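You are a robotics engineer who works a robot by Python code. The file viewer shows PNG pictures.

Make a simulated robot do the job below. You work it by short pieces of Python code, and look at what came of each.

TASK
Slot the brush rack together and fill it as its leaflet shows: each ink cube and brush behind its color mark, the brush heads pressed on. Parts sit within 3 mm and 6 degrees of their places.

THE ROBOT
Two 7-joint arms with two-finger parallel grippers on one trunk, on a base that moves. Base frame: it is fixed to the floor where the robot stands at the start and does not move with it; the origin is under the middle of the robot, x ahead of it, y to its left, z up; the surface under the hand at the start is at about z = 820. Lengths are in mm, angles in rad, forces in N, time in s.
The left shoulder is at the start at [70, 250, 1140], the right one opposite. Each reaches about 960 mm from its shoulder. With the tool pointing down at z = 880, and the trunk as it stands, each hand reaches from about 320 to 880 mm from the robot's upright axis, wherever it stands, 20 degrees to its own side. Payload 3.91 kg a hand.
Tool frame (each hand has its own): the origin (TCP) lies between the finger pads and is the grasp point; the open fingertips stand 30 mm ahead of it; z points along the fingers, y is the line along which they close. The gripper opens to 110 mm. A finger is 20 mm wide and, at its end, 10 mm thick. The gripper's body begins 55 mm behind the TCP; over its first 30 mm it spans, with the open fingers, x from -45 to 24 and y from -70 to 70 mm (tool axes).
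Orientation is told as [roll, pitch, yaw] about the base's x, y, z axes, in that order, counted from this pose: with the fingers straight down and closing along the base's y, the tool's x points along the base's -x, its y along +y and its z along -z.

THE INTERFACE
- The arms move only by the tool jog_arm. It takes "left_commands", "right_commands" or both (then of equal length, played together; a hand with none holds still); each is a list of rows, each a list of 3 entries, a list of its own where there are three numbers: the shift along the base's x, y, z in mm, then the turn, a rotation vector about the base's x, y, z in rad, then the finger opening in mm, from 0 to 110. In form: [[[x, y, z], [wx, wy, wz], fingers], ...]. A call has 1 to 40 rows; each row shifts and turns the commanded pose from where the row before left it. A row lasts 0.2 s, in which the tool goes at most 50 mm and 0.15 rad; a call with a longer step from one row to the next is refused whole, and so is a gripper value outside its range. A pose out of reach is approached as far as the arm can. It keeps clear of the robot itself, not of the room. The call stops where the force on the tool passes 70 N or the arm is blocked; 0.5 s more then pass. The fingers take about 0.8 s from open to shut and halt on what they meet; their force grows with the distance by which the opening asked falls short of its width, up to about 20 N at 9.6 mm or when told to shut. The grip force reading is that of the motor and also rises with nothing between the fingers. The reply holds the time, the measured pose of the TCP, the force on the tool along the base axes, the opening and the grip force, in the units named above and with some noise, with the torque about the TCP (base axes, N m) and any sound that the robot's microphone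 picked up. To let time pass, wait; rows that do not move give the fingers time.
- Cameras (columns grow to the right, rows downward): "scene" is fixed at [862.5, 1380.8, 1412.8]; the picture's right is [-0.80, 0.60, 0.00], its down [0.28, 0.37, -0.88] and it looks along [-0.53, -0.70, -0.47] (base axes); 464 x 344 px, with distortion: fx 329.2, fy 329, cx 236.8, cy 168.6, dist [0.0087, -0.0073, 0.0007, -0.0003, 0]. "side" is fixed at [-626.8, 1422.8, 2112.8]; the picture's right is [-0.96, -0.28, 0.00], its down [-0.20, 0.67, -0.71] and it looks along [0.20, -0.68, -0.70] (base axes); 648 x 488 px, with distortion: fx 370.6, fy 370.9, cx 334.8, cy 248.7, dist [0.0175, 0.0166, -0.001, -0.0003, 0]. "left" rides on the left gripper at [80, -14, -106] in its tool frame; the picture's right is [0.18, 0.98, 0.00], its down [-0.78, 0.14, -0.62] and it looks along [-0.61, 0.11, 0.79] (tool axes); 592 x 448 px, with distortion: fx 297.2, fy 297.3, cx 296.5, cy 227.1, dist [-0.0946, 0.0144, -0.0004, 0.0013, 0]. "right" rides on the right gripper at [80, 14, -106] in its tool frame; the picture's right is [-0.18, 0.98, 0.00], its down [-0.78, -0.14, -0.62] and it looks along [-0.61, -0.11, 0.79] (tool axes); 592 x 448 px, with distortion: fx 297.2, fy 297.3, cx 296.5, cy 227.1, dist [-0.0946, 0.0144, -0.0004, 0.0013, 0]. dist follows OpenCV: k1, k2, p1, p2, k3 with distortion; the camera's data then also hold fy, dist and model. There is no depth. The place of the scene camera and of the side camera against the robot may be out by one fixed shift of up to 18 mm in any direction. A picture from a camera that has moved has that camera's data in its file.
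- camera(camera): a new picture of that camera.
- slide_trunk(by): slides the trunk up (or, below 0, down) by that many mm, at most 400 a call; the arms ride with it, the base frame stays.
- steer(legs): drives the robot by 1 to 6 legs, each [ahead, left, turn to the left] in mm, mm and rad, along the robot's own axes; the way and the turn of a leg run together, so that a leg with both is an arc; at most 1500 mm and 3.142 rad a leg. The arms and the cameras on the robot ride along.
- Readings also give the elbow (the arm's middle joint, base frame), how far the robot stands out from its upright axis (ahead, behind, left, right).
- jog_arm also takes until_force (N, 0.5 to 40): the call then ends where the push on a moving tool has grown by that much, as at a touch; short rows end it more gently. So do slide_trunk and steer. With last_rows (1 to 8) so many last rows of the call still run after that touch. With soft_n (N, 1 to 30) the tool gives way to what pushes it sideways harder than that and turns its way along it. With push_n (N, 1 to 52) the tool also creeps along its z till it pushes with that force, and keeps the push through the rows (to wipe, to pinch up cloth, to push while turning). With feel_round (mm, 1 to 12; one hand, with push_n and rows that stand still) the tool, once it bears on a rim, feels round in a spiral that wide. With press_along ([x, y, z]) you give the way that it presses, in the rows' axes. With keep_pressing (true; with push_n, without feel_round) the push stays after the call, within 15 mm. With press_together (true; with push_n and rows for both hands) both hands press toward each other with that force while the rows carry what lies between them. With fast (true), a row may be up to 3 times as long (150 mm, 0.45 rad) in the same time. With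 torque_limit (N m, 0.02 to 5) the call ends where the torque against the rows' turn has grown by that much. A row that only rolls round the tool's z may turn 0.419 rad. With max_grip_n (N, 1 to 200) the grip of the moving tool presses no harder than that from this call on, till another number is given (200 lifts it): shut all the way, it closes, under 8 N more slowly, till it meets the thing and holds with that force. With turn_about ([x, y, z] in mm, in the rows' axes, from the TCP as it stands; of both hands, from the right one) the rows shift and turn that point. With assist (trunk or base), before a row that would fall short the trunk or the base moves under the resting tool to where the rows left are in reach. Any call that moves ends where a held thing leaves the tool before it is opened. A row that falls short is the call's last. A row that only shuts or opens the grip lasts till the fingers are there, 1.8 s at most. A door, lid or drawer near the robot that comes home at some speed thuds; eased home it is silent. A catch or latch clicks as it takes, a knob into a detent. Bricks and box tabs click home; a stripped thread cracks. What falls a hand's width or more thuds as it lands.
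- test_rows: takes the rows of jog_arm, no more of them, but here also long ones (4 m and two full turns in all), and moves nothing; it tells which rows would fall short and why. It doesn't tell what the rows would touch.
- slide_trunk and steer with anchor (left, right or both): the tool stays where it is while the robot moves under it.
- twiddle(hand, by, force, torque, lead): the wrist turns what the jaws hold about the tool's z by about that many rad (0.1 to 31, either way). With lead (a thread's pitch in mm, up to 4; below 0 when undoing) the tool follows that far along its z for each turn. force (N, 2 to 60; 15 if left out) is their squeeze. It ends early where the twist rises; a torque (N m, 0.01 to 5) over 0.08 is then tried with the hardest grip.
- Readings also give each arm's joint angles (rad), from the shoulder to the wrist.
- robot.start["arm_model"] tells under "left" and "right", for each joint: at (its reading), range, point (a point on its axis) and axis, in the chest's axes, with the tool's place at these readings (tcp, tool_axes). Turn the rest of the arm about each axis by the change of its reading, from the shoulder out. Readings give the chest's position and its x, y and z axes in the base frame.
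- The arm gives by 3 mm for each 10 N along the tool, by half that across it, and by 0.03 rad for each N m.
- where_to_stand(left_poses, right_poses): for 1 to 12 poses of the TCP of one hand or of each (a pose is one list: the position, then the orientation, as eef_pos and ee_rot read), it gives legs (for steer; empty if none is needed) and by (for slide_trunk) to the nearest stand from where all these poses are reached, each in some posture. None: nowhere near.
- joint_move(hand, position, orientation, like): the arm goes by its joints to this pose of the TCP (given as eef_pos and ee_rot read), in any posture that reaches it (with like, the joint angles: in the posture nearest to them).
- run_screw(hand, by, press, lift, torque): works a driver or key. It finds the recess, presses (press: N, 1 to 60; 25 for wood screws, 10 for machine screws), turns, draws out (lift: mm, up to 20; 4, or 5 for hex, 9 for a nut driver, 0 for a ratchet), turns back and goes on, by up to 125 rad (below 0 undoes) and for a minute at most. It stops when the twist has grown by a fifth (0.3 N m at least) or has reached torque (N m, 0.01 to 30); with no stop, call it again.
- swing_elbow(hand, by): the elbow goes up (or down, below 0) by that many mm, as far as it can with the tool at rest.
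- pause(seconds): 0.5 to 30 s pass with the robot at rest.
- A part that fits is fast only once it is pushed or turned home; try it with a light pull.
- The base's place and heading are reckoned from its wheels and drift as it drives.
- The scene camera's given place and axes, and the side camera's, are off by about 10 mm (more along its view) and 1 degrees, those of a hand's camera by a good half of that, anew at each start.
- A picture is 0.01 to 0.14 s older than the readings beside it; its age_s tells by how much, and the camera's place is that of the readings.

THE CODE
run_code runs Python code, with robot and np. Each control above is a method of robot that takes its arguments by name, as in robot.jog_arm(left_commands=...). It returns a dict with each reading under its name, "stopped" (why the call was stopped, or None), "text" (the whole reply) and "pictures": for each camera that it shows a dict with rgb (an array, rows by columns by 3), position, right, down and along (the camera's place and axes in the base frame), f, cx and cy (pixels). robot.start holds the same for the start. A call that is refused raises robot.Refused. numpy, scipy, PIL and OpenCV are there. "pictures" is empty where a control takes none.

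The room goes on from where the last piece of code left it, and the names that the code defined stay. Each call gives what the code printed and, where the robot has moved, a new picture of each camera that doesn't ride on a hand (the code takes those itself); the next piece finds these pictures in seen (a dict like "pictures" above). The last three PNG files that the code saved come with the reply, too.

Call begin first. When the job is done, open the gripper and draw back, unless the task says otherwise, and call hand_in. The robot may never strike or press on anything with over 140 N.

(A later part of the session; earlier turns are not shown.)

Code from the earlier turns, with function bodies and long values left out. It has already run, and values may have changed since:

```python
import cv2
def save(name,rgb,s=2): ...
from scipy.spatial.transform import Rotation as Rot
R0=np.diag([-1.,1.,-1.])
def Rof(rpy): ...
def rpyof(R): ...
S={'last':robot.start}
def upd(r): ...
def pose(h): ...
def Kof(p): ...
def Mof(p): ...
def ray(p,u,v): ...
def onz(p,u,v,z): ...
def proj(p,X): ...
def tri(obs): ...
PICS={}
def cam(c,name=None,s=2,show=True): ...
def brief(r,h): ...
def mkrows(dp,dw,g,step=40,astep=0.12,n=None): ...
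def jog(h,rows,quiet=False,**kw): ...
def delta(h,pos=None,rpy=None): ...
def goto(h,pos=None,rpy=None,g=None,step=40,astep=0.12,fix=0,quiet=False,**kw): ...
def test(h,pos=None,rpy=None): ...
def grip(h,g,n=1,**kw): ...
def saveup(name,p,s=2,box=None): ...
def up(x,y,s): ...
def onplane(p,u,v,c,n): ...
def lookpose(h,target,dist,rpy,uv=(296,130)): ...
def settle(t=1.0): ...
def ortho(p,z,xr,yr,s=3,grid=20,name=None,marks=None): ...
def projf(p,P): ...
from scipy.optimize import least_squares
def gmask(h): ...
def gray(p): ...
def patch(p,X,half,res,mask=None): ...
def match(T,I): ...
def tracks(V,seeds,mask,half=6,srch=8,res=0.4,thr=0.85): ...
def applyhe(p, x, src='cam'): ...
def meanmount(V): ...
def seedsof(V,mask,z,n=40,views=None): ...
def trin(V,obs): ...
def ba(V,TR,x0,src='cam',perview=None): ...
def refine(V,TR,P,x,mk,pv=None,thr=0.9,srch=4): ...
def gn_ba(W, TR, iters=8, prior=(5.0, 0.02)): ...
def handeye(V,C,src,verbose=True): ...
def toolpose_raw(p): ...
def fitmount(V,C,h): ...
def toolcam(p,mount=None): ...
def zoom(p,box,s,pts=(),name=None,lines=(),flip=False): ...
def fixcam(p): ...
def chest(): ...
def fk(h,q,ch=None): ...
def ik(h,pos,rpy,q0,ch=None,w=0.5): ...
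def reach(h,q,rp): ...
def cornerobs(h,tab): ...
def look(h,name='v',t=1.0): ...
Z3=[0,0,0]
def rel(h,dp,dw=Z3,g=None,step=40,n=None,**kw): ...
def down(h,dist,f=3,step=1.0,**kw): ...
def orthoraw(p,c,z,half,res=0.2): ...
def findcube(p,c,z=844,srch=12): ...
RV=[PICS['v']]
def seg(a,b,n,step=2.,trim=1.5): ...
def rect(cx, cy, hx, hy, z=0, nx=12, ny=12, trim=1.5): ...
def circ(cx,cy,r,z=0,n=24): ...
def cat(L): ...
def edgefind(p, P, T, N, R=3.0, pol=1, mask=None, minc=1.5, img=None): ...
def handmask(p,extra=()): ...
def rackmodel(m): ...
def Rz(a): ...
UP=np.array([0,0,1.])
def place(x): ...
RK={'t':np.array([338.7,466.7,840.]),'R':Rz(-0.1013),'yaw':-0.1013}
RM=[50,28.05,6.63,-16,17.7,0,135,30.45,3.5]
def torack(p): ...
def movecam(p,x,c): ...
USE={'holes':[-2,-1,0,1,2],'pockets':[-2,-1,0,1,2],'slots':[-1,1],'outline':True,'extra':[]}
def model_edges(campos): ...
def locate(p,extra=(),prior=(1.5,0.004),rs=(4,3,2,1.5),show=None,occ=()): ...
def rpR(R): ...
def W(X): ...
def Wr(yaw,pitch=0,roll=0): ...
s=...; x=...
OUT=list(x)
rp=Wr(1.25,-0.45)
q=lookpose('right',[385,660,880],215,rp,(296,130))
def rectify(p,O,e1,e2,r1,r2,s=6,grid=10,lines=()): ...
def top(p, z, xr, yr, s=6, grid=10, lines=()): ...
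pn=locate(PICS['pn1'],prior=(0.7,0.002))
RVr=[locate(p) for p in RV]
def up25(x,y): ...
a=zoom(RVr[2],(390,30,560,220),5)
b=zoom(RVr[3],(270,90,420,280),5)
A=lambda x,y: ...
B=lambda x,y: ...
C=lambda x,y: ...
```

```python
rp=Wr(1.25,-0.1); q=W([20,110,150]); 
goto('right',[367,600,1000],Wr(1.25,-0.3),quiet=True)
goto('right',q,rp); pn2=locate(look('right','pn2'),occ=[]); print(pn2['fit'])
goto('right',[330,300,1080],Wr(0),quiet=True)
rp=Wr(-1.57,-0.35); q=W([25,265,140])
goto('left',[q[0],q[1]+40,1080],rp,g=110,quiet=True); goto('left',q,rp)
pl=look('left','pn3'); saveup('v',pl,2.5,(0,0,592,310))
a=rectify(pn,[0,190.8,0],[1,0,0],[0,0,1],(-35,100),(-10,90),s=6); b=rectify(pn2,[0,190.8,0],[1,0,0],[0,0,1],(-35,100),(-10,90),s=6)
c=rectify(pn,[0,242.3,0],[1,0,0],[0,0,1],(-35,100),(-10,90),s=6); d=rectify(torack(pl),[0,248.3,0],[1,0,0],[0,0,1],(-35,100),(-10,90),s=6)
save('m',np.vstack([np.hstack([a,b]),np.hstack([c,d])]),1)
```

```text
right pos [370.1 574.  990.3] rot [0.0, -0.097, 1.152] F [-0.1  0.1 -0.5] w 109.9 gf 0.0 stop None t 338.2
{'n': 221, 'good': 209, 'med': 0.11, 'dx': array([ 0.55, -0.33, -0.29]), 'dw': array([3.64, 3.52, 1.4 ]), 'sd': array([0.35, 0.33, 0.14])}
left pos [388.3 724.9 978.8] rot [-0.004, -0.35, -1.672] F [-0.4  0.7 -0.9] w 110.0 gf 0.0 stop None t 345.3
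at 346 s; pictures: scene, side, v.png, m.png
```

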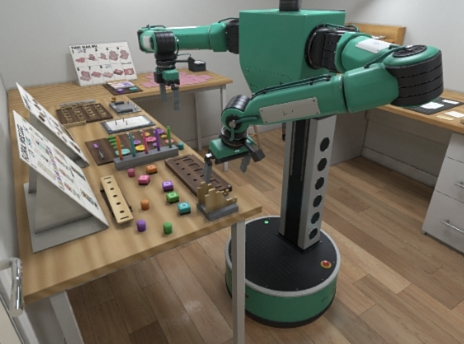

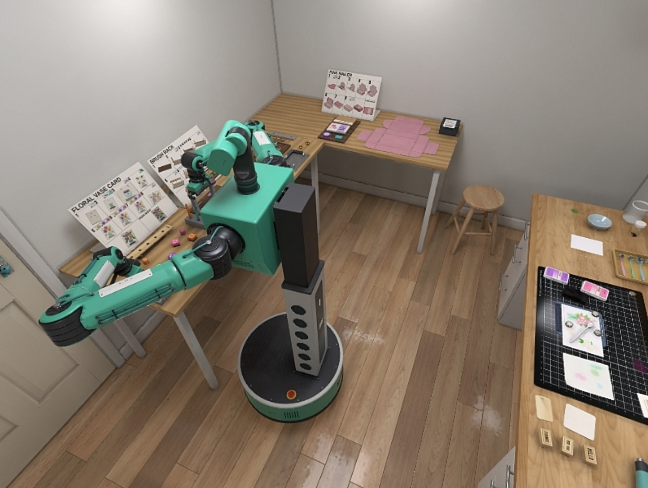

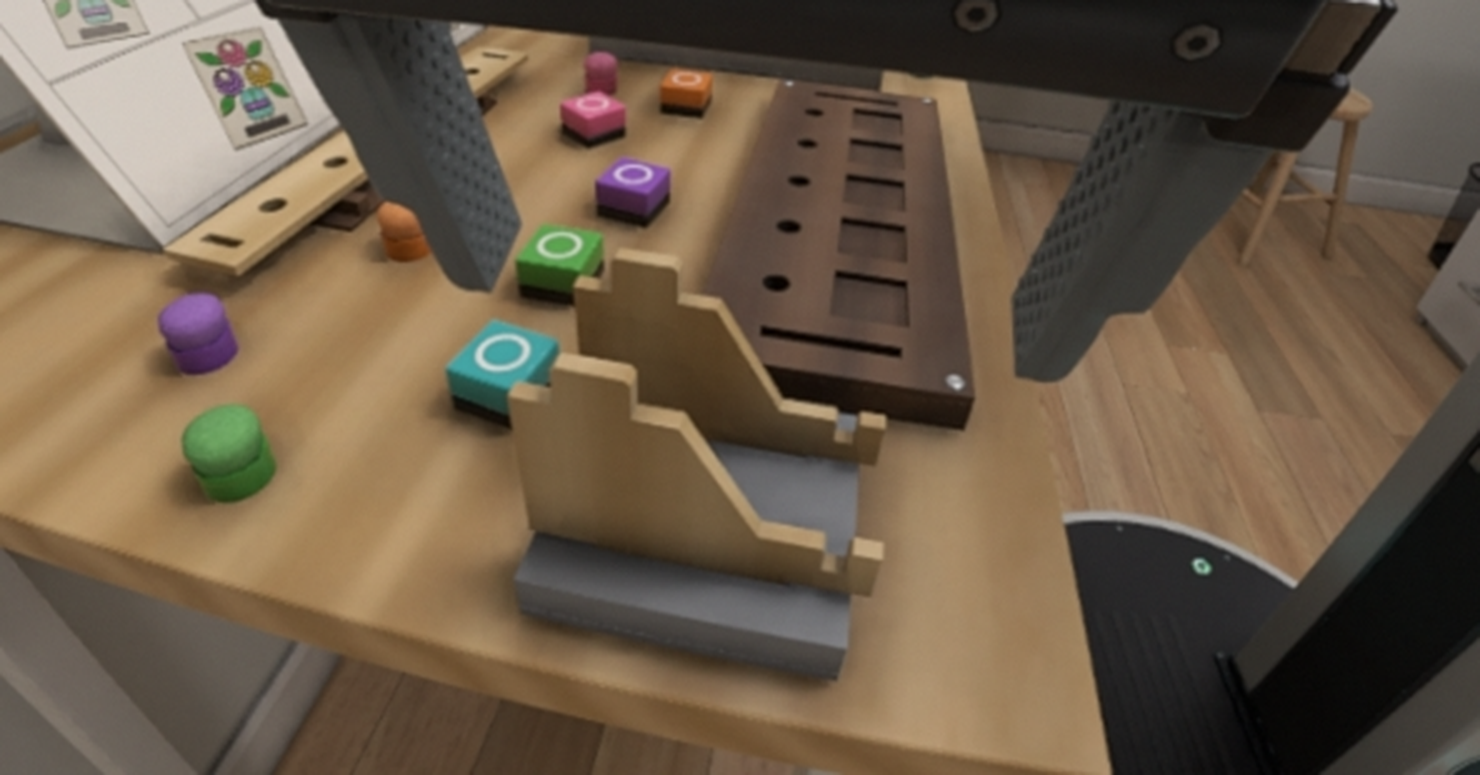

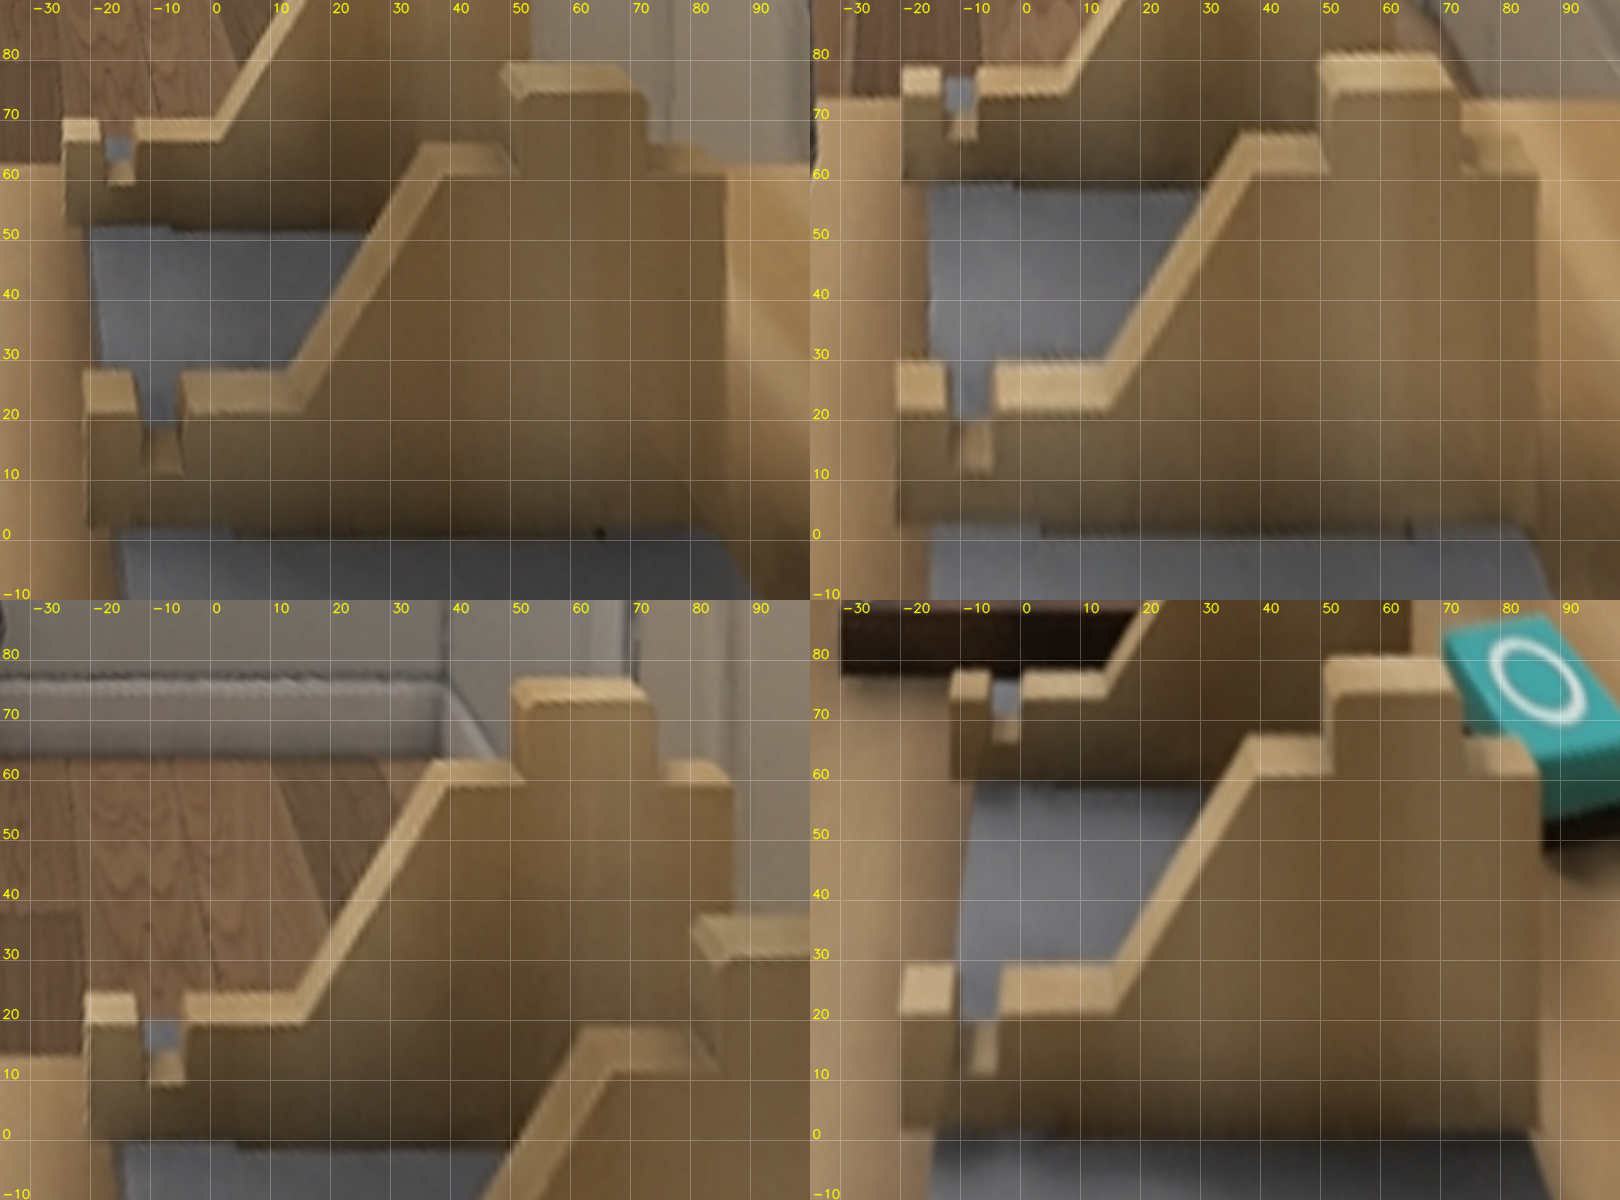

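```python
class Prism:
    # outline in (x,z), thickness along y
    def __init__(s,prof,h,counts=None,step=2.):
        s.prof=np.array(prof,float); s.h=h; L=[]; s.counts=[]; n=len(prof); k=0
        E=[]
        for i in range(n):
            a,b=s.prof[i],s.prof[(i+1)%n]
            E+=[((a[0],y,a[1]),(b[0],y,b[1])) for y in(-h,h)]+[((a[0],-h,a[1]),(a[0],h,a[1]))]
        for k,(a,b) in enumerate(E):
            ln=np.linalg.norm(np.subtract(a,b)); c=counts[k] if counts else (0 if ln<4 else max(2,int((ln-3)/step)+1))
            s.counts.append(c)
            if c: L.append(seg(a,b,c))
        s.P,s.T=cat(L)
    def inside(s,Q,tol=0.05):
        if not hasattr(s,'ras'):
            s.lo=s.prof.min(0)-1; sz=((s.prof.max(0)+1-s.lo)*10).astype(int); s.ras=np.zeros((sz[1],sz[0]),np.uint8)
            cv2.fillPoly(s.ras,[np.round((s.prof-s.lo)*10).astype(np.int32)],1); s.ras=cv2.erode(s.ras,np.ones((3,3),np.uint8))
        i=np.round((Q[...,[0,2]]-s.lo)*10).astype(int); ok=(i>=0).all(-1)&(i[...,0]<s.ras.shape[1])&(i[...,1]<s.ras.shape[0])
        return ok&(abs(Q[...,1])<s.h-tol)&(s.ras[np.clip(i[...,1],0,s.ras.shape[0]-1),np.clip(i[...,0],0,s.ras.shape[1]-1)]>0)
    def hides(s,P,c):
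        d=c-P; d/=np.linalg.norm(d,axis=1,keepdims=True); t=np.r_[np.arange(0.3,6,0.3),np.arange(6,160,1.5)]
        return s.inside(P[:,None]+t[None,:,None]*d[:,None]).any(1)
def chans(p):
    if 'ch' not in p: p['ch']=[np.ascontiguousarray(p['rgb'][...,i]).astype(np.float32) for i in range(3)]
    return p['ch']
def anyN(T):
    N=np.cross(T,[0.37,0.61,0.7]); return N/np.linalg.norm(N,axis=1,keepdims=True)
def RT(x): return Rot.from_rotvec([x[3],x[4],0]).as_matrix()@Rz(x[5]),np.array(x[:3],float)
def panel(m,counts=None,tab=0):
    fr,bk,lo,nc,nw,nd,kk,st,hi,tc,tw,tt,h=m
    bot=[(-30,0),(-30,-tab),(30,-tab),(30,0)] if tab else []
    return Prism([(fr,0)]+bot+[(bk,0),(bk,hi),(tc+tw,hi),(tc+tw,tt-1.5),(tc+tw-1.5,tt),(tc-tw+1.5,tt),(tc-tw,tt-1.5),(tc-tw,hi),(st,hi),(kk,lo),(nc+nw,lo),(nc+nw,nd),(nc-nw,nd),(nc-nw,lo),(fr,lo)],h,counts)
PM=np.array([-54,52,20,-42,3.6,10,-18,4.3,60,28,10.6,74,3.])
box=lambda a,b:[[x,y,z] for x in(a[0],b[0]) for y in(a[1],b[1]) for z in(a[2],b[2])]
plr=locate(pl,occ=[box((-22,190,0),(88,250,76))]); print(plr['fit'])
V=[RVr[0],RVr[2],RVr[3],pn,pn2,plr]; cn=panel(PM).counts
x=np.r_[34,195,0,0,0,0, 34,245,0,0,0,0, PM, np.zeros(3*len(V))]
def Vx(x): return [movecam(q,np.r_[x[25+3*j:28+3*j],0,0,0],q['T']) for j,q in enumerate(V)]
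for Rr in(4,3,2,2,1.5):
    M=panel(x[12:25],cn); E=[]
    for q in Vx(x):
        mk=handmask(q)
        for k in(0,1):
            R,t=RT(x[6*k:6*k+6]); R2,t2=RT(x[6-6*k:12-6*k]); P=M.P@R.T+t; T=M.T@R.T
            u,n,ok,b=edgefind(q,P,T,anyN(T),Rr,0,mk,3,chans(q))
            ok&=~M.hides(M.P,R.T@(q['position']-t))&~M.hides((P-t2)@R2,R2.T@(q['position']-t2))&~((M.P[:,2]<0.1)&(abs(M.P[:,0])<32))
            E.append((u,n,ok))
    def f(x):
        M=panel(x[12:25],cn); o=[]
        for j,q in enumerate(Vx(x)):
            for k in(0,1):
                R,t=RT(x[6*k:6*k+6]); u,n,ok=E[2*j+k]; o.append(((projf(q,M.P[ok]@R.T+t)-u[ok])*n[ok]).sum(1))
        return np.concatenate(o+[x[25:]*1.0,[(x[21]-28)*3]])
    s=least_squares(f,x,loss='cauchy',f_scale=0.3,x_scale='jac',max_nfev=15); x=s.x
print(x[:3],x[3:6]*1000,x[6:9],x[9:12]*1000,'\n',x[12:25],'\n',x[25:].reshape(-1,3),np.median(abs(s.fun)),len(s.fun))
PX=x.copy()
```

```text
{'n': 433, 'good': 360, 'med': 0.19, 'dx': array([0.18, 1.5 , 1.04]), 'dw': array([-0.63,  6.28,  2.62]), 'sd': array([0.36, 0.37, 0.46])}
[ 35.3  195.18   0.14] [-2.5   3.72  1.92] [ 35.34 245.38   0.18] [-0.19  3.14  3.27] 
 [-56.01  51.85  19.64 -43.56   4.03   9.38 -20.13   4.04  59.57  28.
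  10.92  73.62   3.02] 
 [[ 0.01 -0.12  0.08]
 [-0.1   0.04  0.34]
 [ 0.01  0.22 -0.17]
 [-0.37 -0.22  0.72]
 [ 0.08  0.16 -0.06]
 [ 0.18 -0.06 -0.38]] 0.1305102388734645 2391
at 346 s; pictures: none, as the robot has not moved
```

```python
PM=np.array([-56,51.9,19.8,-43.55,3.9,9.6,-20,4,59.8,28,10.95,73.8,3.])
OCC=[box((-22,190,0),(88,200,76)),box((-22,240,0),(88,250,76))]
HELD={'left':[],'right':[]}
def see(h,name='v',t=0.8,**kw):
    q=locate(look(h,name,t),extra=HELD[h],occ=OCC,**kw); return q
def Rr_(yaw=0,pitch=0,roll=0): return Rz(yaw)@Rof([roll,pitch,0])
def gor(h,T,R=None,**kw):
    return goto(h,W(T),None if R is None else rpyof(RK['R']@R),**kw)
def relr(h,d,dw=Z3,**kw): return rel(h,RK['R']@np.array(d,float),RK['R']@np.array(dw,float),**kw)
def servo(h,T,R,ref=Z3,tol=0.25,atol=0.003,n=5,zt=0.8,gain=1.0):
    # bring the tool point ref to T, with the tool's axes R (rack frame)
    ref=np.array(ref,float)
    for i in range(n+1):
        q=see(h); e=np.array(T,float)-(q['T']+q['R']@ref); w=Rot.from_matrix(R@q['R'].T).as_rotvec()
        print('  err',e,w*1000,'fit',q['fit']['good'],q['fit']['med'],q['fit']['dx'])
        if (abs(e[:2]).max()<tol and abs(e[2])<zt and abs(w).max()<atol) or i==n: break
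        if q['fit']['good']<40 or np.linalg.norm(e)>12: print('not trusted'); break
        w=np.where(abs(w)>atol*0.6,w,0)
        d=e-np.cross(w,q['R']@ref)
        relr(h,d*gain,w*gain,step=3,quiet=True)
    return q
R=Rr_(0.002)
gor('left',[49,230,190],Rr_(-1.2),quiet=True)
gor('left',[49.3,195.2,170],R,g=28,quiet=True)
gor('left',[49.3,195.2,120],R,quiet=True); q=servo('left',[49.3,195.2,120],R); saveup('v',q,2)
print(S['last']['left_joint angles'])
```

```text
err [ 1.03 -0.86  0.59] [-2.05 -2.74  3.14] fit 211 0.11 [-0.64 -0.36  1.49]
  err [0.02 0.56 0.34] [2.92 2.6  3.46] fit 210 0.09 [-0.7  -0.48  1.25]
  err [ 0.54 -0.54 -0.42] [2.13 3.76 2.99] fit 210 0.08 [-0.34  0.07  1.01]
  err [-0.58  0.48  0.41] [-1.81 -5.66 -5.24] fit 209 0.09 [-0.31 -1.49  1.7 ]
  err [-0.64  0.03  0.1 ] [2.28 0.75 3.52] fit 206 0.08 [-0.09 -0.19  1.94]
  err [-0.62  0.09  0.14] [2.27 0.74 3.51] fit 208 0.09 [-0.06 -0.19  1.95]
[1.735, 0.625, -2.042, 1.981, 1.541, -1.168, 1.229]
at 359 s; pictures: scene, side, v.png
```

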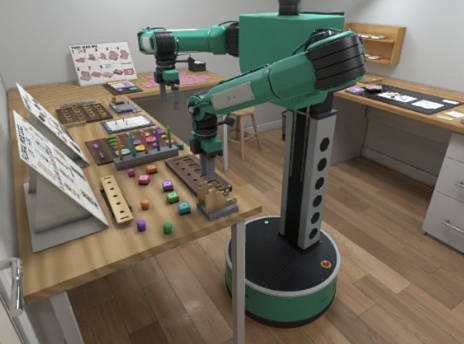

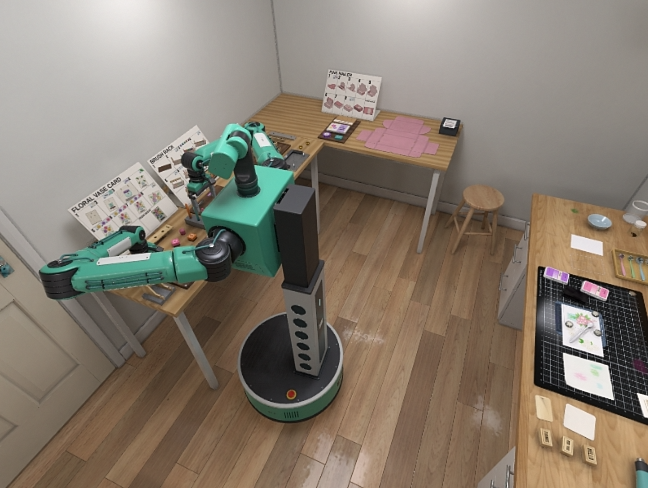

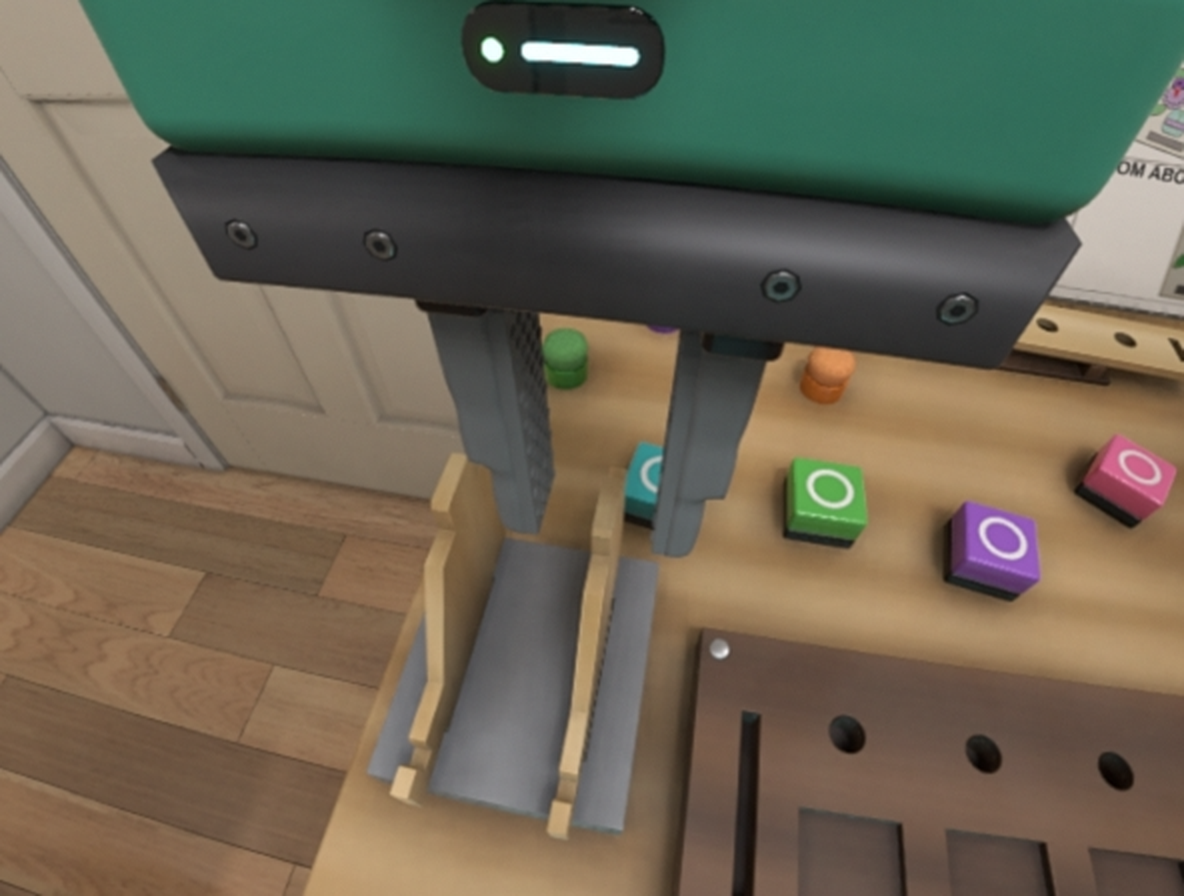

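```python
def force(h,t=0.8):
    r=settle(t); F=RK['R'].T@np.array(r[h+'_mean force']); return F
r=relr('left',[0,0,-70],step=5,until_force=5)
q=servo('left',[49.3,195.2,50],R,tol=0.5,atol=0.006,n=2,gain=0.8); pre=q
F0=force('left'); grip('left',0,max_grip_n=20); grip('left',0,2); print(F0,force('left'))
q=see('left'); print(q['T'],rpR(q['R'])*1000,q['fit']); saveup('v',q,2); qg=q
```

```text
left pos [408.4 656.1 888.4] rot [-0.006, -0.003, -0.103] F [-0.3  0.  -0.8] w 28.4 gf 0.0 stop None t 362.6
  err [ 0.67 -0.38 -0.77] [1.57 3.74 2.46] fit 158 0.1 [-0.86  0.3   1.7 ]
  err [ 0.18  0.69 -0.12] [1.14 2.81 2.16] fit 157 0.09 [-0.4   0.14  1.55]
  err [ 0.18  0.67 -0.08] [0.98 3.42 2.12] fit 156 0.1 [-0.4   0.14  1.51]
left pos [408.8 655.5 889. ] rot [-0.004, 0.005, -0.098] F [ 1.1 -0.5  2.3] w 5.6 gf 19.8 stop None t 367.4
left pos [408.8 655.6 889. ] rot [-0.002, 0.005, -0.098] F [ 0.6 -1.   3. ] w 5.6 gf 20.5 stop None t 367.9
[-0.15 -0.29 -0.14] [ 0.59 -0.08  2.65]
[ 49.39 194.74  50.27] [1.27 4.72 4.45] {'n': 158, 'good': 156, 'med': 0.09, 'dx': array([-1.  ,  0.27,  1.14]), 'dw': array([ 4.77, -0.04,  1.17]), 'sd': array([0.16, 0.06, 0.27])}
at 370 s; pictures: scene, side, v.png
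```

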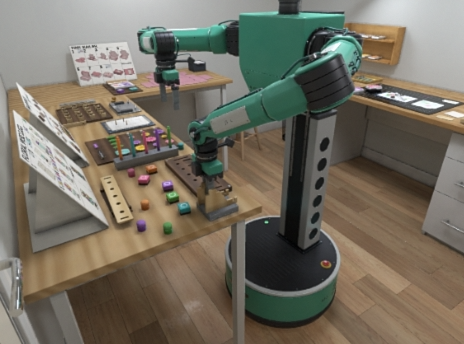

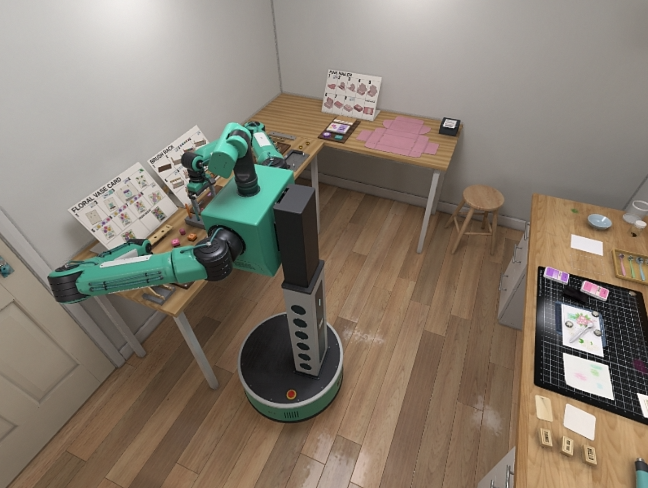

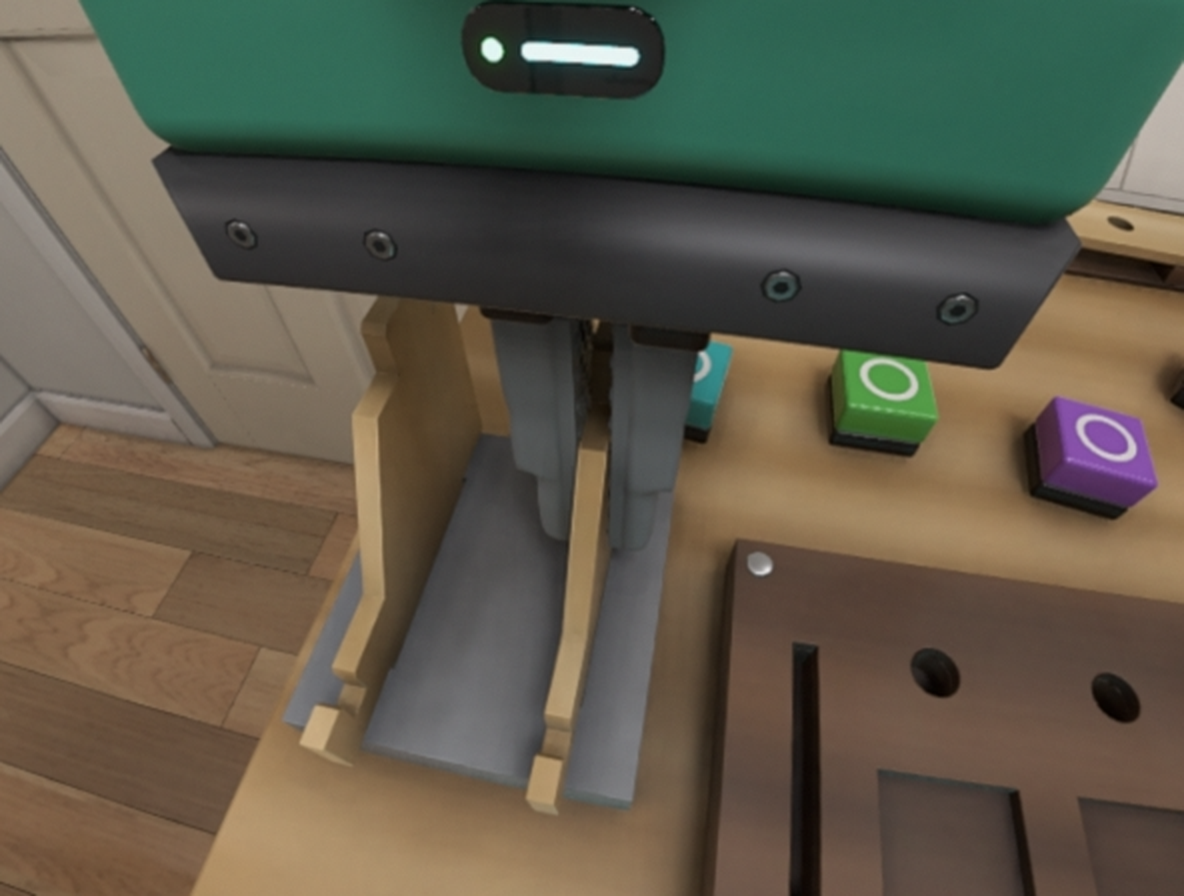

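```python
r=relr('left',[0,0,20],step=1.5,until_force=8); print(force('left'))
if not r['stopped']:
    relr('left',[0,0,25],step=5); 
    HELD['left']=[box((-45,-4,-28),(72,4,72))]
    q=see('left'); saveup('v',q,2); print(q['T'],q['fit'])
    gor('left',[14,135,95],R,step=15)
    rp=Rr_(1.25,-0.45); T=W([-15,-10,105])
    if reach('right',T,rpyof(RK['R']@rp)):
        gor('right',[-15,-40,190],rp,quiet=True); gor('right',[-15,-10,105],rp); qr=see('right'); saveup('v2',qr,2.5,(0,0,592,310)); print(qr['fit'])
```

```text
left pos [409.3 655.8 909.3] rot [-0.002, 0.003, -0.098] F [-1.5 -0.4 -0.3] w 5.6 gf 19.7 stop None t 372.7
[ 0.08 -0.11 -0.23]
left pos [409.9 658.9 934. ] rot [-0.002, 0.003, -0.098] F [-0.4  0.2 -0.3] w 5.6 gf 20.0 stop None t 374.8
[ 49.39 196.62  94.47] {'n': 189, 'good': 187, 'med': 0.09, 'dx': array([-1.  , -1.24,  1.2 ]), 'dw': array([4.59, 0.17, 0.07]), 'sd': array([0.23, 0.09, 0.32])}
left pos [366.5 597.6 933.9] rot [0.0, 0.005, -0.099] F [-0.3  0.   0.8] w 5.6 gf 19.5 stop None t 377.1
right pos [325.8 457.1 943. ] rot [-0.001, -0.446, 1.148] F [-0.3 -0.2 -0.8] w 109.9 gf 0.1 stop None t 381.6
{'n': 365, 'good': 355, 'med': 0.1, 'dx': array([-1.37, -0.13,  0.91]), 'dw': array([-0.32, -0.7 ,  0.03]), 'sd': array([0.11, 0.06, 0.12])}
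at 382 s; pictures: scene, side, v.png, v2.png
```

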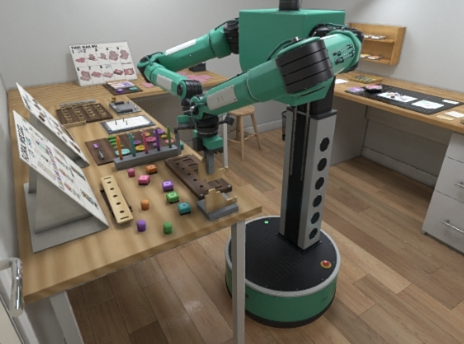

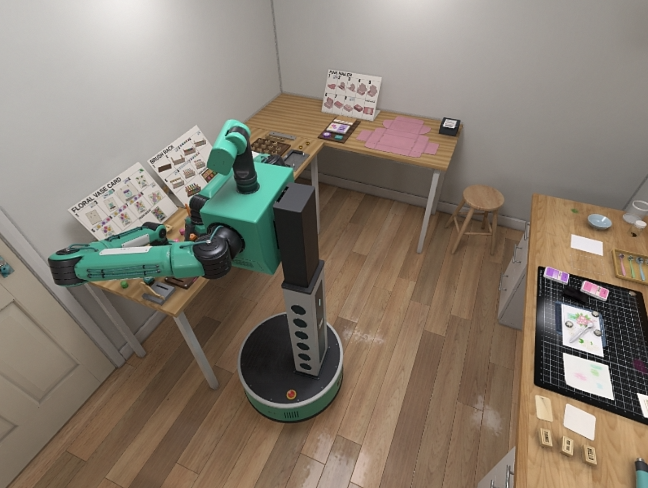

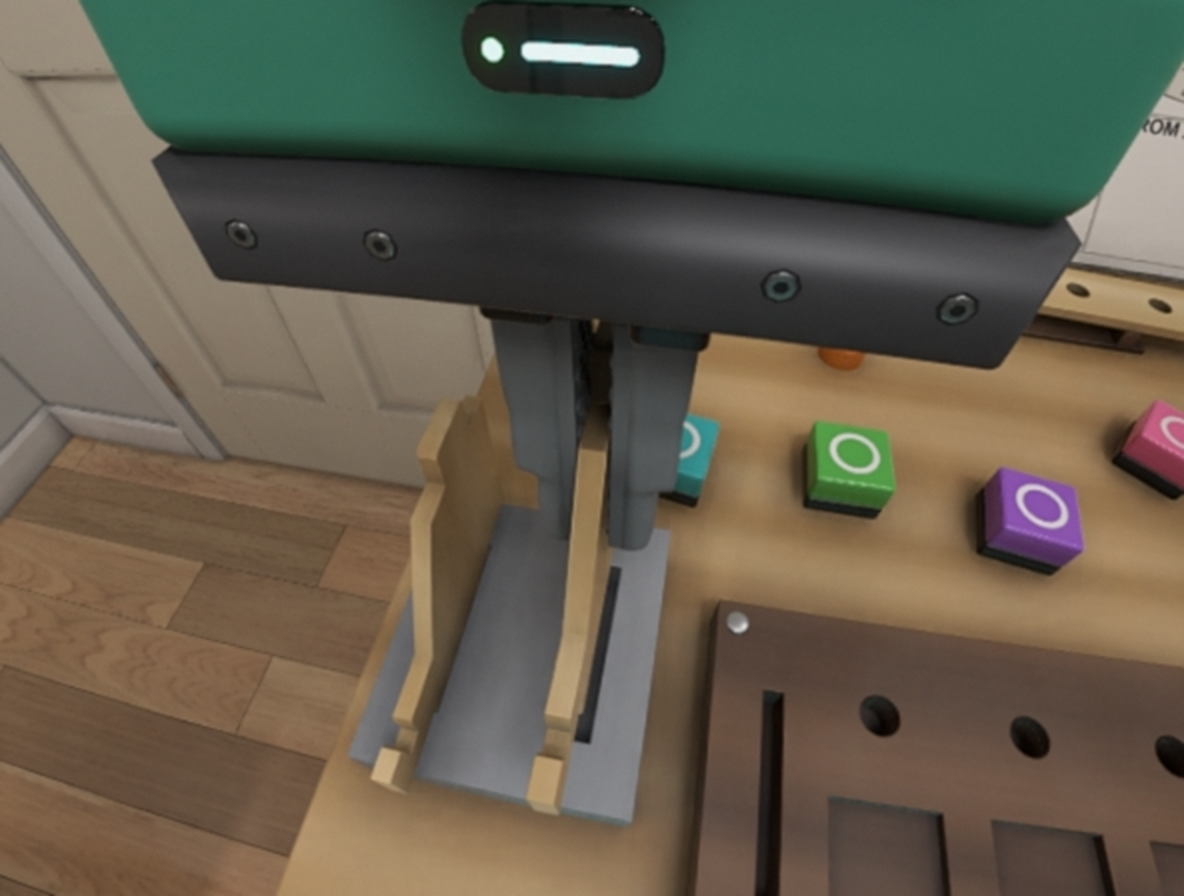

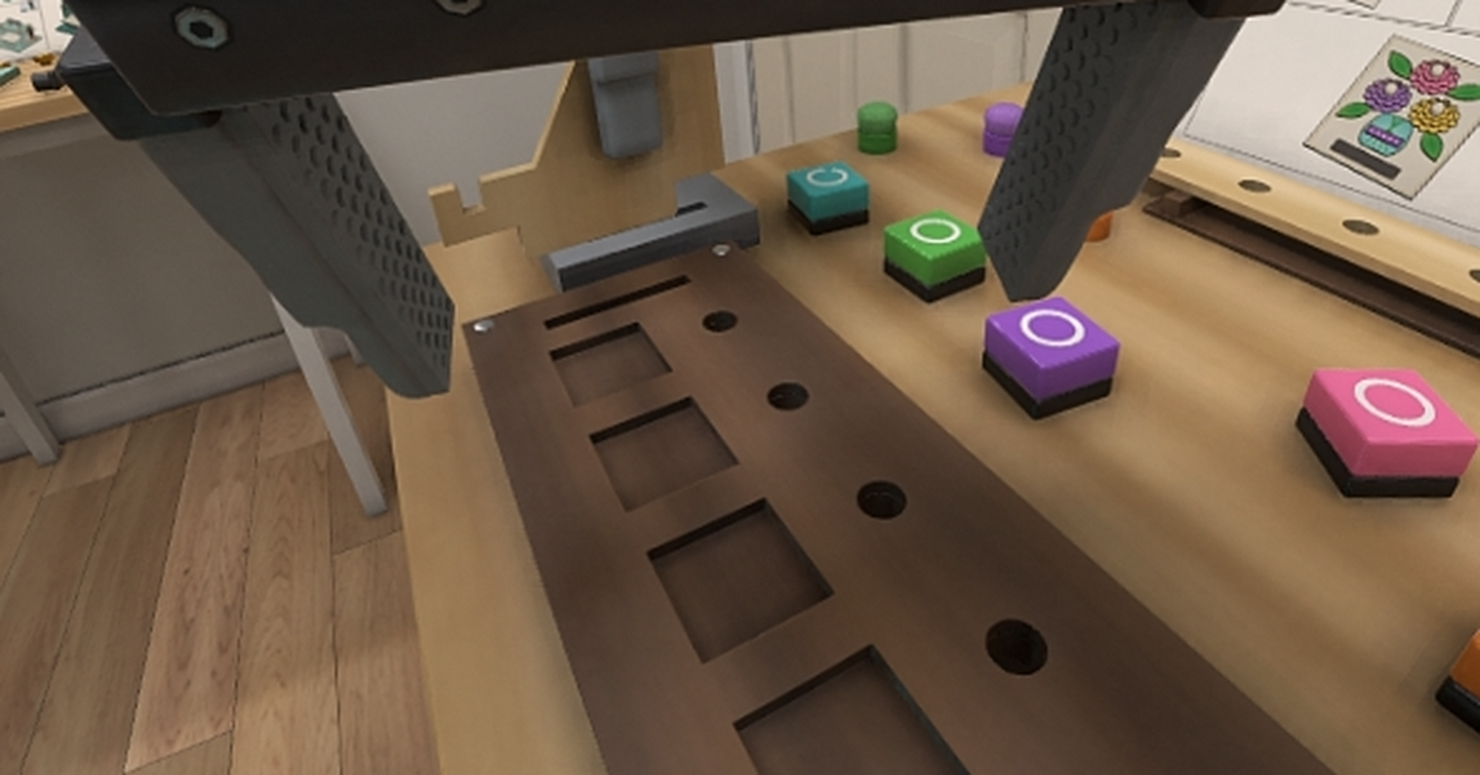

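```python
ql=see('left',t=0); print(ql['T'],rpR(ql['R'])*1000,ql['fit'])
def fitpart(M,views,R,t,rs=(4,3,2,1.5),prior=(2,0.02),masks=None,keep=None,minc=3):
    x=np.zeros(6); pr=np.repeat(np.array(prior,float),3) if len(prior)==2 else np.array(prior,float)
    cur=lambda x:(Rot.from_rotvec(x[3:]).as_matrix()@R,t+x[:3])
    for Rr in rs:
        Rc,tc=cur(x); P=M.P@Rc.T+tc; T=M.T@Rc.T; E=[]
        for j,q in enumerate(views):
            u,n,ok,b=edgefind(q,P,T,anyN(T),Rr,0,None if masks is None else masks[j],minc,chans(q))
            ok&=~M.hides(M.P,Rc.T@(q['position']-tc))
            if keep is not None: ok&=keep[j]
            E.append((u,n,ok))
        def res(x):
            Rc,tc=cur(x); return [((projf(q,M.P[ok]@Rc.T+tc)-u[ok])*n[ok]).sum(1) for q,(u,n,ok) in zip(views,E)]
        def f(x):
            r=np.concatenate(res(x)); sc=0.15*Rr; return np.r_[np.sign(r)*sc*np.sqrt(np.log1p((r/sc)**2))/0.3,x/pr]
        s=least_squares(f,x,x_scale=pr); x=s.x
    print('  part fit',[(len(r),int((abs(r)<0.4).sum())) for r in res(x)],'dx',x[:3],'dw',x[3:]*1000,'sd',np.sqrt(np.diag(np.linalg.inv(s.jac.T@s.jac)))*[1,1,1,1000,1000,1000])
    return cur(x)
def drawpart(q,M,R,t,box_,s,flip=True):
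    vis=~M.hides(M.P,R.T@(q['position']-t)); P=M.P[vis]@R.T+t; T=M.T[vis]@R.T
    return zoom(q,box_,s,lines=list(np.stack([projf(q,P-0.4*T),projf(q,P+0.4*T)],1)),flip=flip)
Rp,tp=RT(PX[:6]); 
Rt=qg['R'].T@Rp; tt=qg['R'].T@(tp-qg['T']); print('panel in tool',tt)
Rc=ql['R']@Rt; tc=ql['T']+ql['R']@tt; print(tc,Rot.from_matrix(Rc).as_rotvec()*1000)
M=panel(PM,tab=16)
a=rectify(qr,tc-Rc[:,1]*3,Rc[:,0],Rc[:,2],(-65,65),(-30,60),s=8,lines=[M.prof]); save('m',a,1)
```

```text
[ 12.59 133.8   95.55] [ 7.59 -0.01  3.16] {'n': 303, 'good': 297, 'med': 0.11, 'dx': array([ 0.22, -0.1 ,  0.93]), 'dw': array([3.26, 0.6 , 0.31]), 'sd': array([0.13, 0.09, 0.17])}
panel in tool [13.85  0.44 50.2 ]
[ -1.27 134.58  45.36] [ 3.84 -0.98  0.63]
at 382 s; pictures: m.png
```

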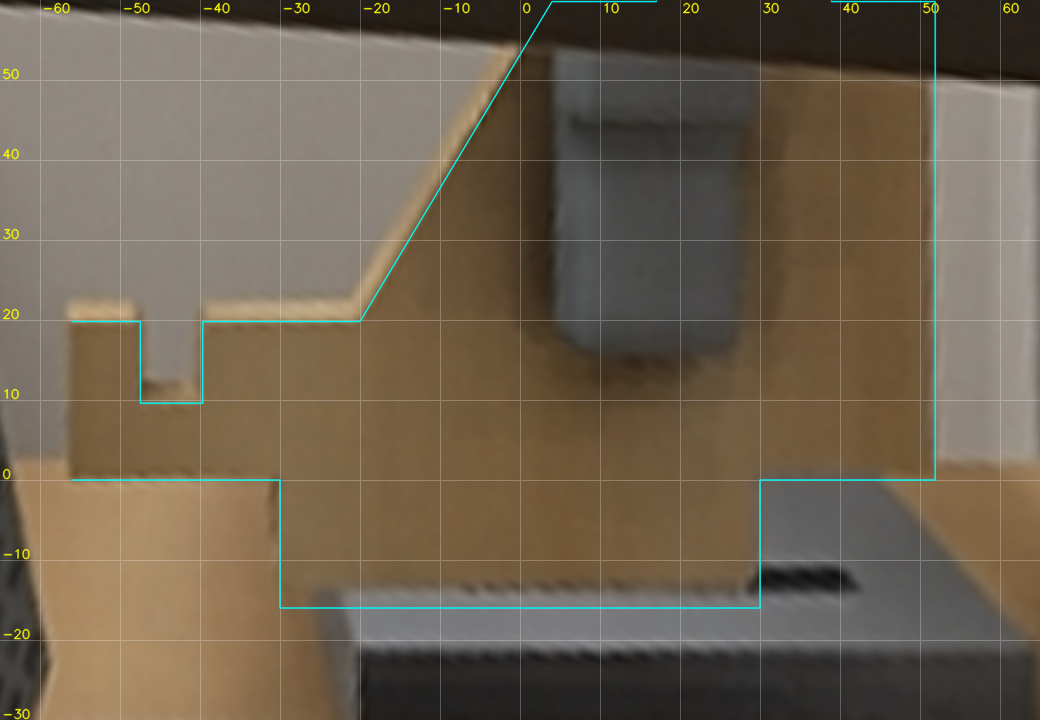

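```python
MP=panel(PM,tab=14)
def fingmask(q,other=None):
    # hide own fingers where they are in front; keep the held part
    m=np.full((448,592),255,np.uint8)
    cv2.fillPoly(m,[np.array([(0,325),(592,245),(592,448),(0,448)] if q['hand']=='right' else [(0,245),(592,315),(592,448),(0,448)],np.int32)],0)
    return m
def heldpanel(ql,qr,Rt,tt):
    Rc=ql['R']@Rt; tc=ql['T']+ql['R']@tt
    Pt=MP.P@Rt.T+tt
    V=[ql]; Mk=[fingmask(ql)]; K=[Pt[:,0]>13]
    if qr is not None: V.append(qr); Mk.append(handmask(qr)); K.append((abs(Pt[:,0])>16)|(Pt[:,2]>45))
    Rc,tc=fitpart(MP,V,Rc,tc,rs=(3,2,1.5),prior=(1,0.01),masks=Mk,keep=K)
    return ql['R'].T@Rc,ql['R'].T@(tc-ql['T']),Rc,tc
Rt,tt,Rc,tc=heldpanel(ql,qr,Rt,tt); print(tt,tc,Rot.from_matrix(Rc).as_rotvec()*1000)
ref=tt+Rt@[0,0,-14]
relr('left',[0,0,-22],step=5,until_force=4)
q=servo('left',[0,135,4],Rt.T,ref,tol=0.3,atol=0.004,n=5,gain=0.8,zt=1.5)
OCC=[box((-22,240,0),(88,250,76)),box((-58,130,0),(54,140,95))]
qr=see('right',t=0); Rt,tt,Rc,tc=heldpanel(q,qr,Rt,tt); print(tt,tc+Rc@[0,0,-14],Rot.from_matrix(Rc).as_rotvec()*1000)
a=drawpart(qr,MP,Rc,tc,(280,140,440,300),5); b=drawpart(q,MP,Rc,tc,(230,20,390,180),5); save('m',np.hstack([a,b]),1)
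```

```text
part fit [(130, 114), (179, 148)] dx [-0.4  -0.54  0.47] dw [-0.42 -1.99  2.73] sd [0.03 0.04 0.05 0.93 1.35 0.98]
[14.25 -0.09 49.72] [ -1.67 134.04  45.83] [ 3.42 -2.96  3.36]
left pos [365.6 597.6 913.1] rot [0.007, 0.001, -0.097] F [-0.3  0.  -0.3] w 5.6 gf 19.9 stop None t 383.7
  err [ 1.72  2.59 -6.02] [-4.17  3.81 -3.33] fit 281 0.13 [-0.45 -0.42  0.18]
  err [ 0.3   0.18 -0.68] [-4.27  2.98 -3.7 ] fit 266 0.15 [-0.51 -0.83  1.33]
  err [ 0.33 -0.1  -1.03] [ 2.72 -2.28  4.95] fit 263 0.15 [-0.23 -0.02  1.32]
  err [ 0.19  0.32 -0.17] [ 2.85 -3.44 -3.89] fit 269 0.14 [-0.64  0.17  1.3 ]
  err [ 0.21  0.32 -0.21] [ 3.1  -4.19 -3.76] fit 266 0.14 [-0.56  0.25  1.33]
  err [-0.35 -0.21 -0.17] [-0.15  8.38  4.98] fit 264 0.15 [-0.54 -0.09  1.09]
  part fit [(135, 117), (201, 174)] dx [0.06 0.07 0.08] dw [ 2.06 -1.1   0.57] sd [0.04 0.04 0.04 0.86 1.17 0.91]
[14.19 -0.02 49.64] [  0.43 135.32   4.25] [ 2.22 -9.48 -4.41]
at 391 s; pictures: scene, side, m.png
```

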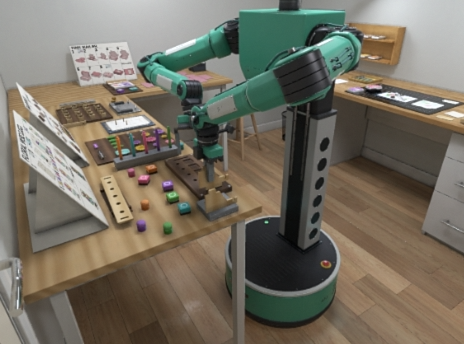

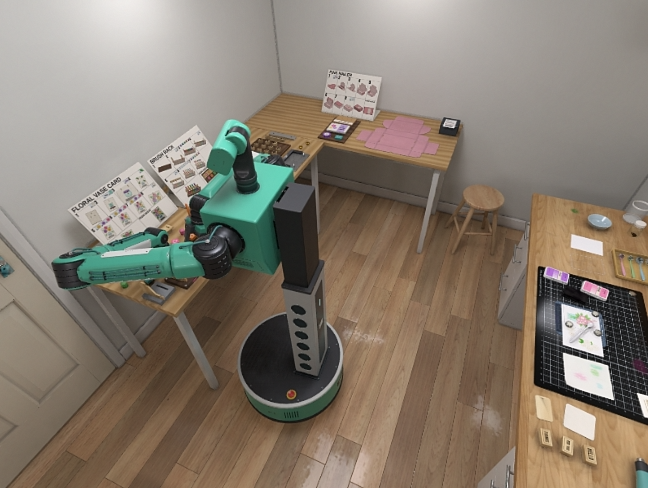

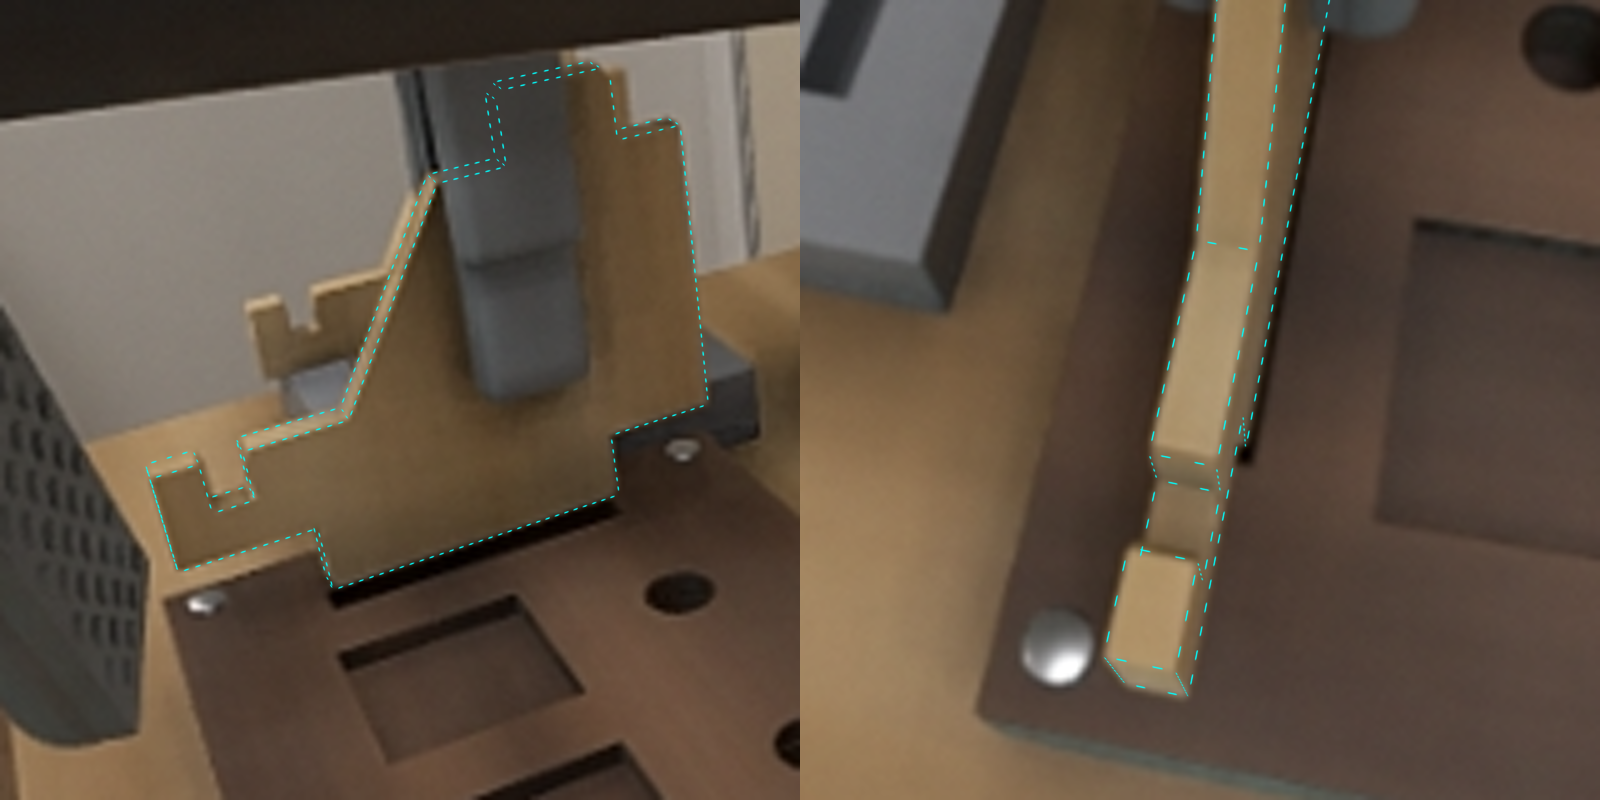

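```python
def where(h,ref,Rt=None):
    q=see(h); X=q['T']+q['R']@ref
    print('  ref at',X,'tilt',None if Rt is None else Rot.from_matrix(q['R']@Rt).as_rotvec()*1000,'F',RK['R'].T@np.array(S['last'][h+'_mean force']),q['fit']['good'],q['fit']['med']); return q,X
ref=tt+Rt@[0,0,-14]
relr('left',[-0.3,-0.3,-2],step=0.7,quiet=True); q,X=where('left',ref,Rt)
r=relr('left',[0,0,-8],step=0.6,until_force=4); q,X=where('left',ref,Rt)
```

```text
ref at [  0.13 135.15   1.85] tilt [ 1.53 -8.53 -4.75] F [-0.   -0.25 -0.04] 261 0.14
left pos [366.8 598.7 895.1] rot [0.004, -0.006, -0.107] F [0.5 2.2 0.3] w 5.6 gf 19.7 stop None t 395.7
  ref at [  0.13 134.75  -6.79] tilt [ 4.52 -8.09 -3.58] F [-0.09  1.51  0.17] 243 0.16
at 397 s; pictures: scene, side
```

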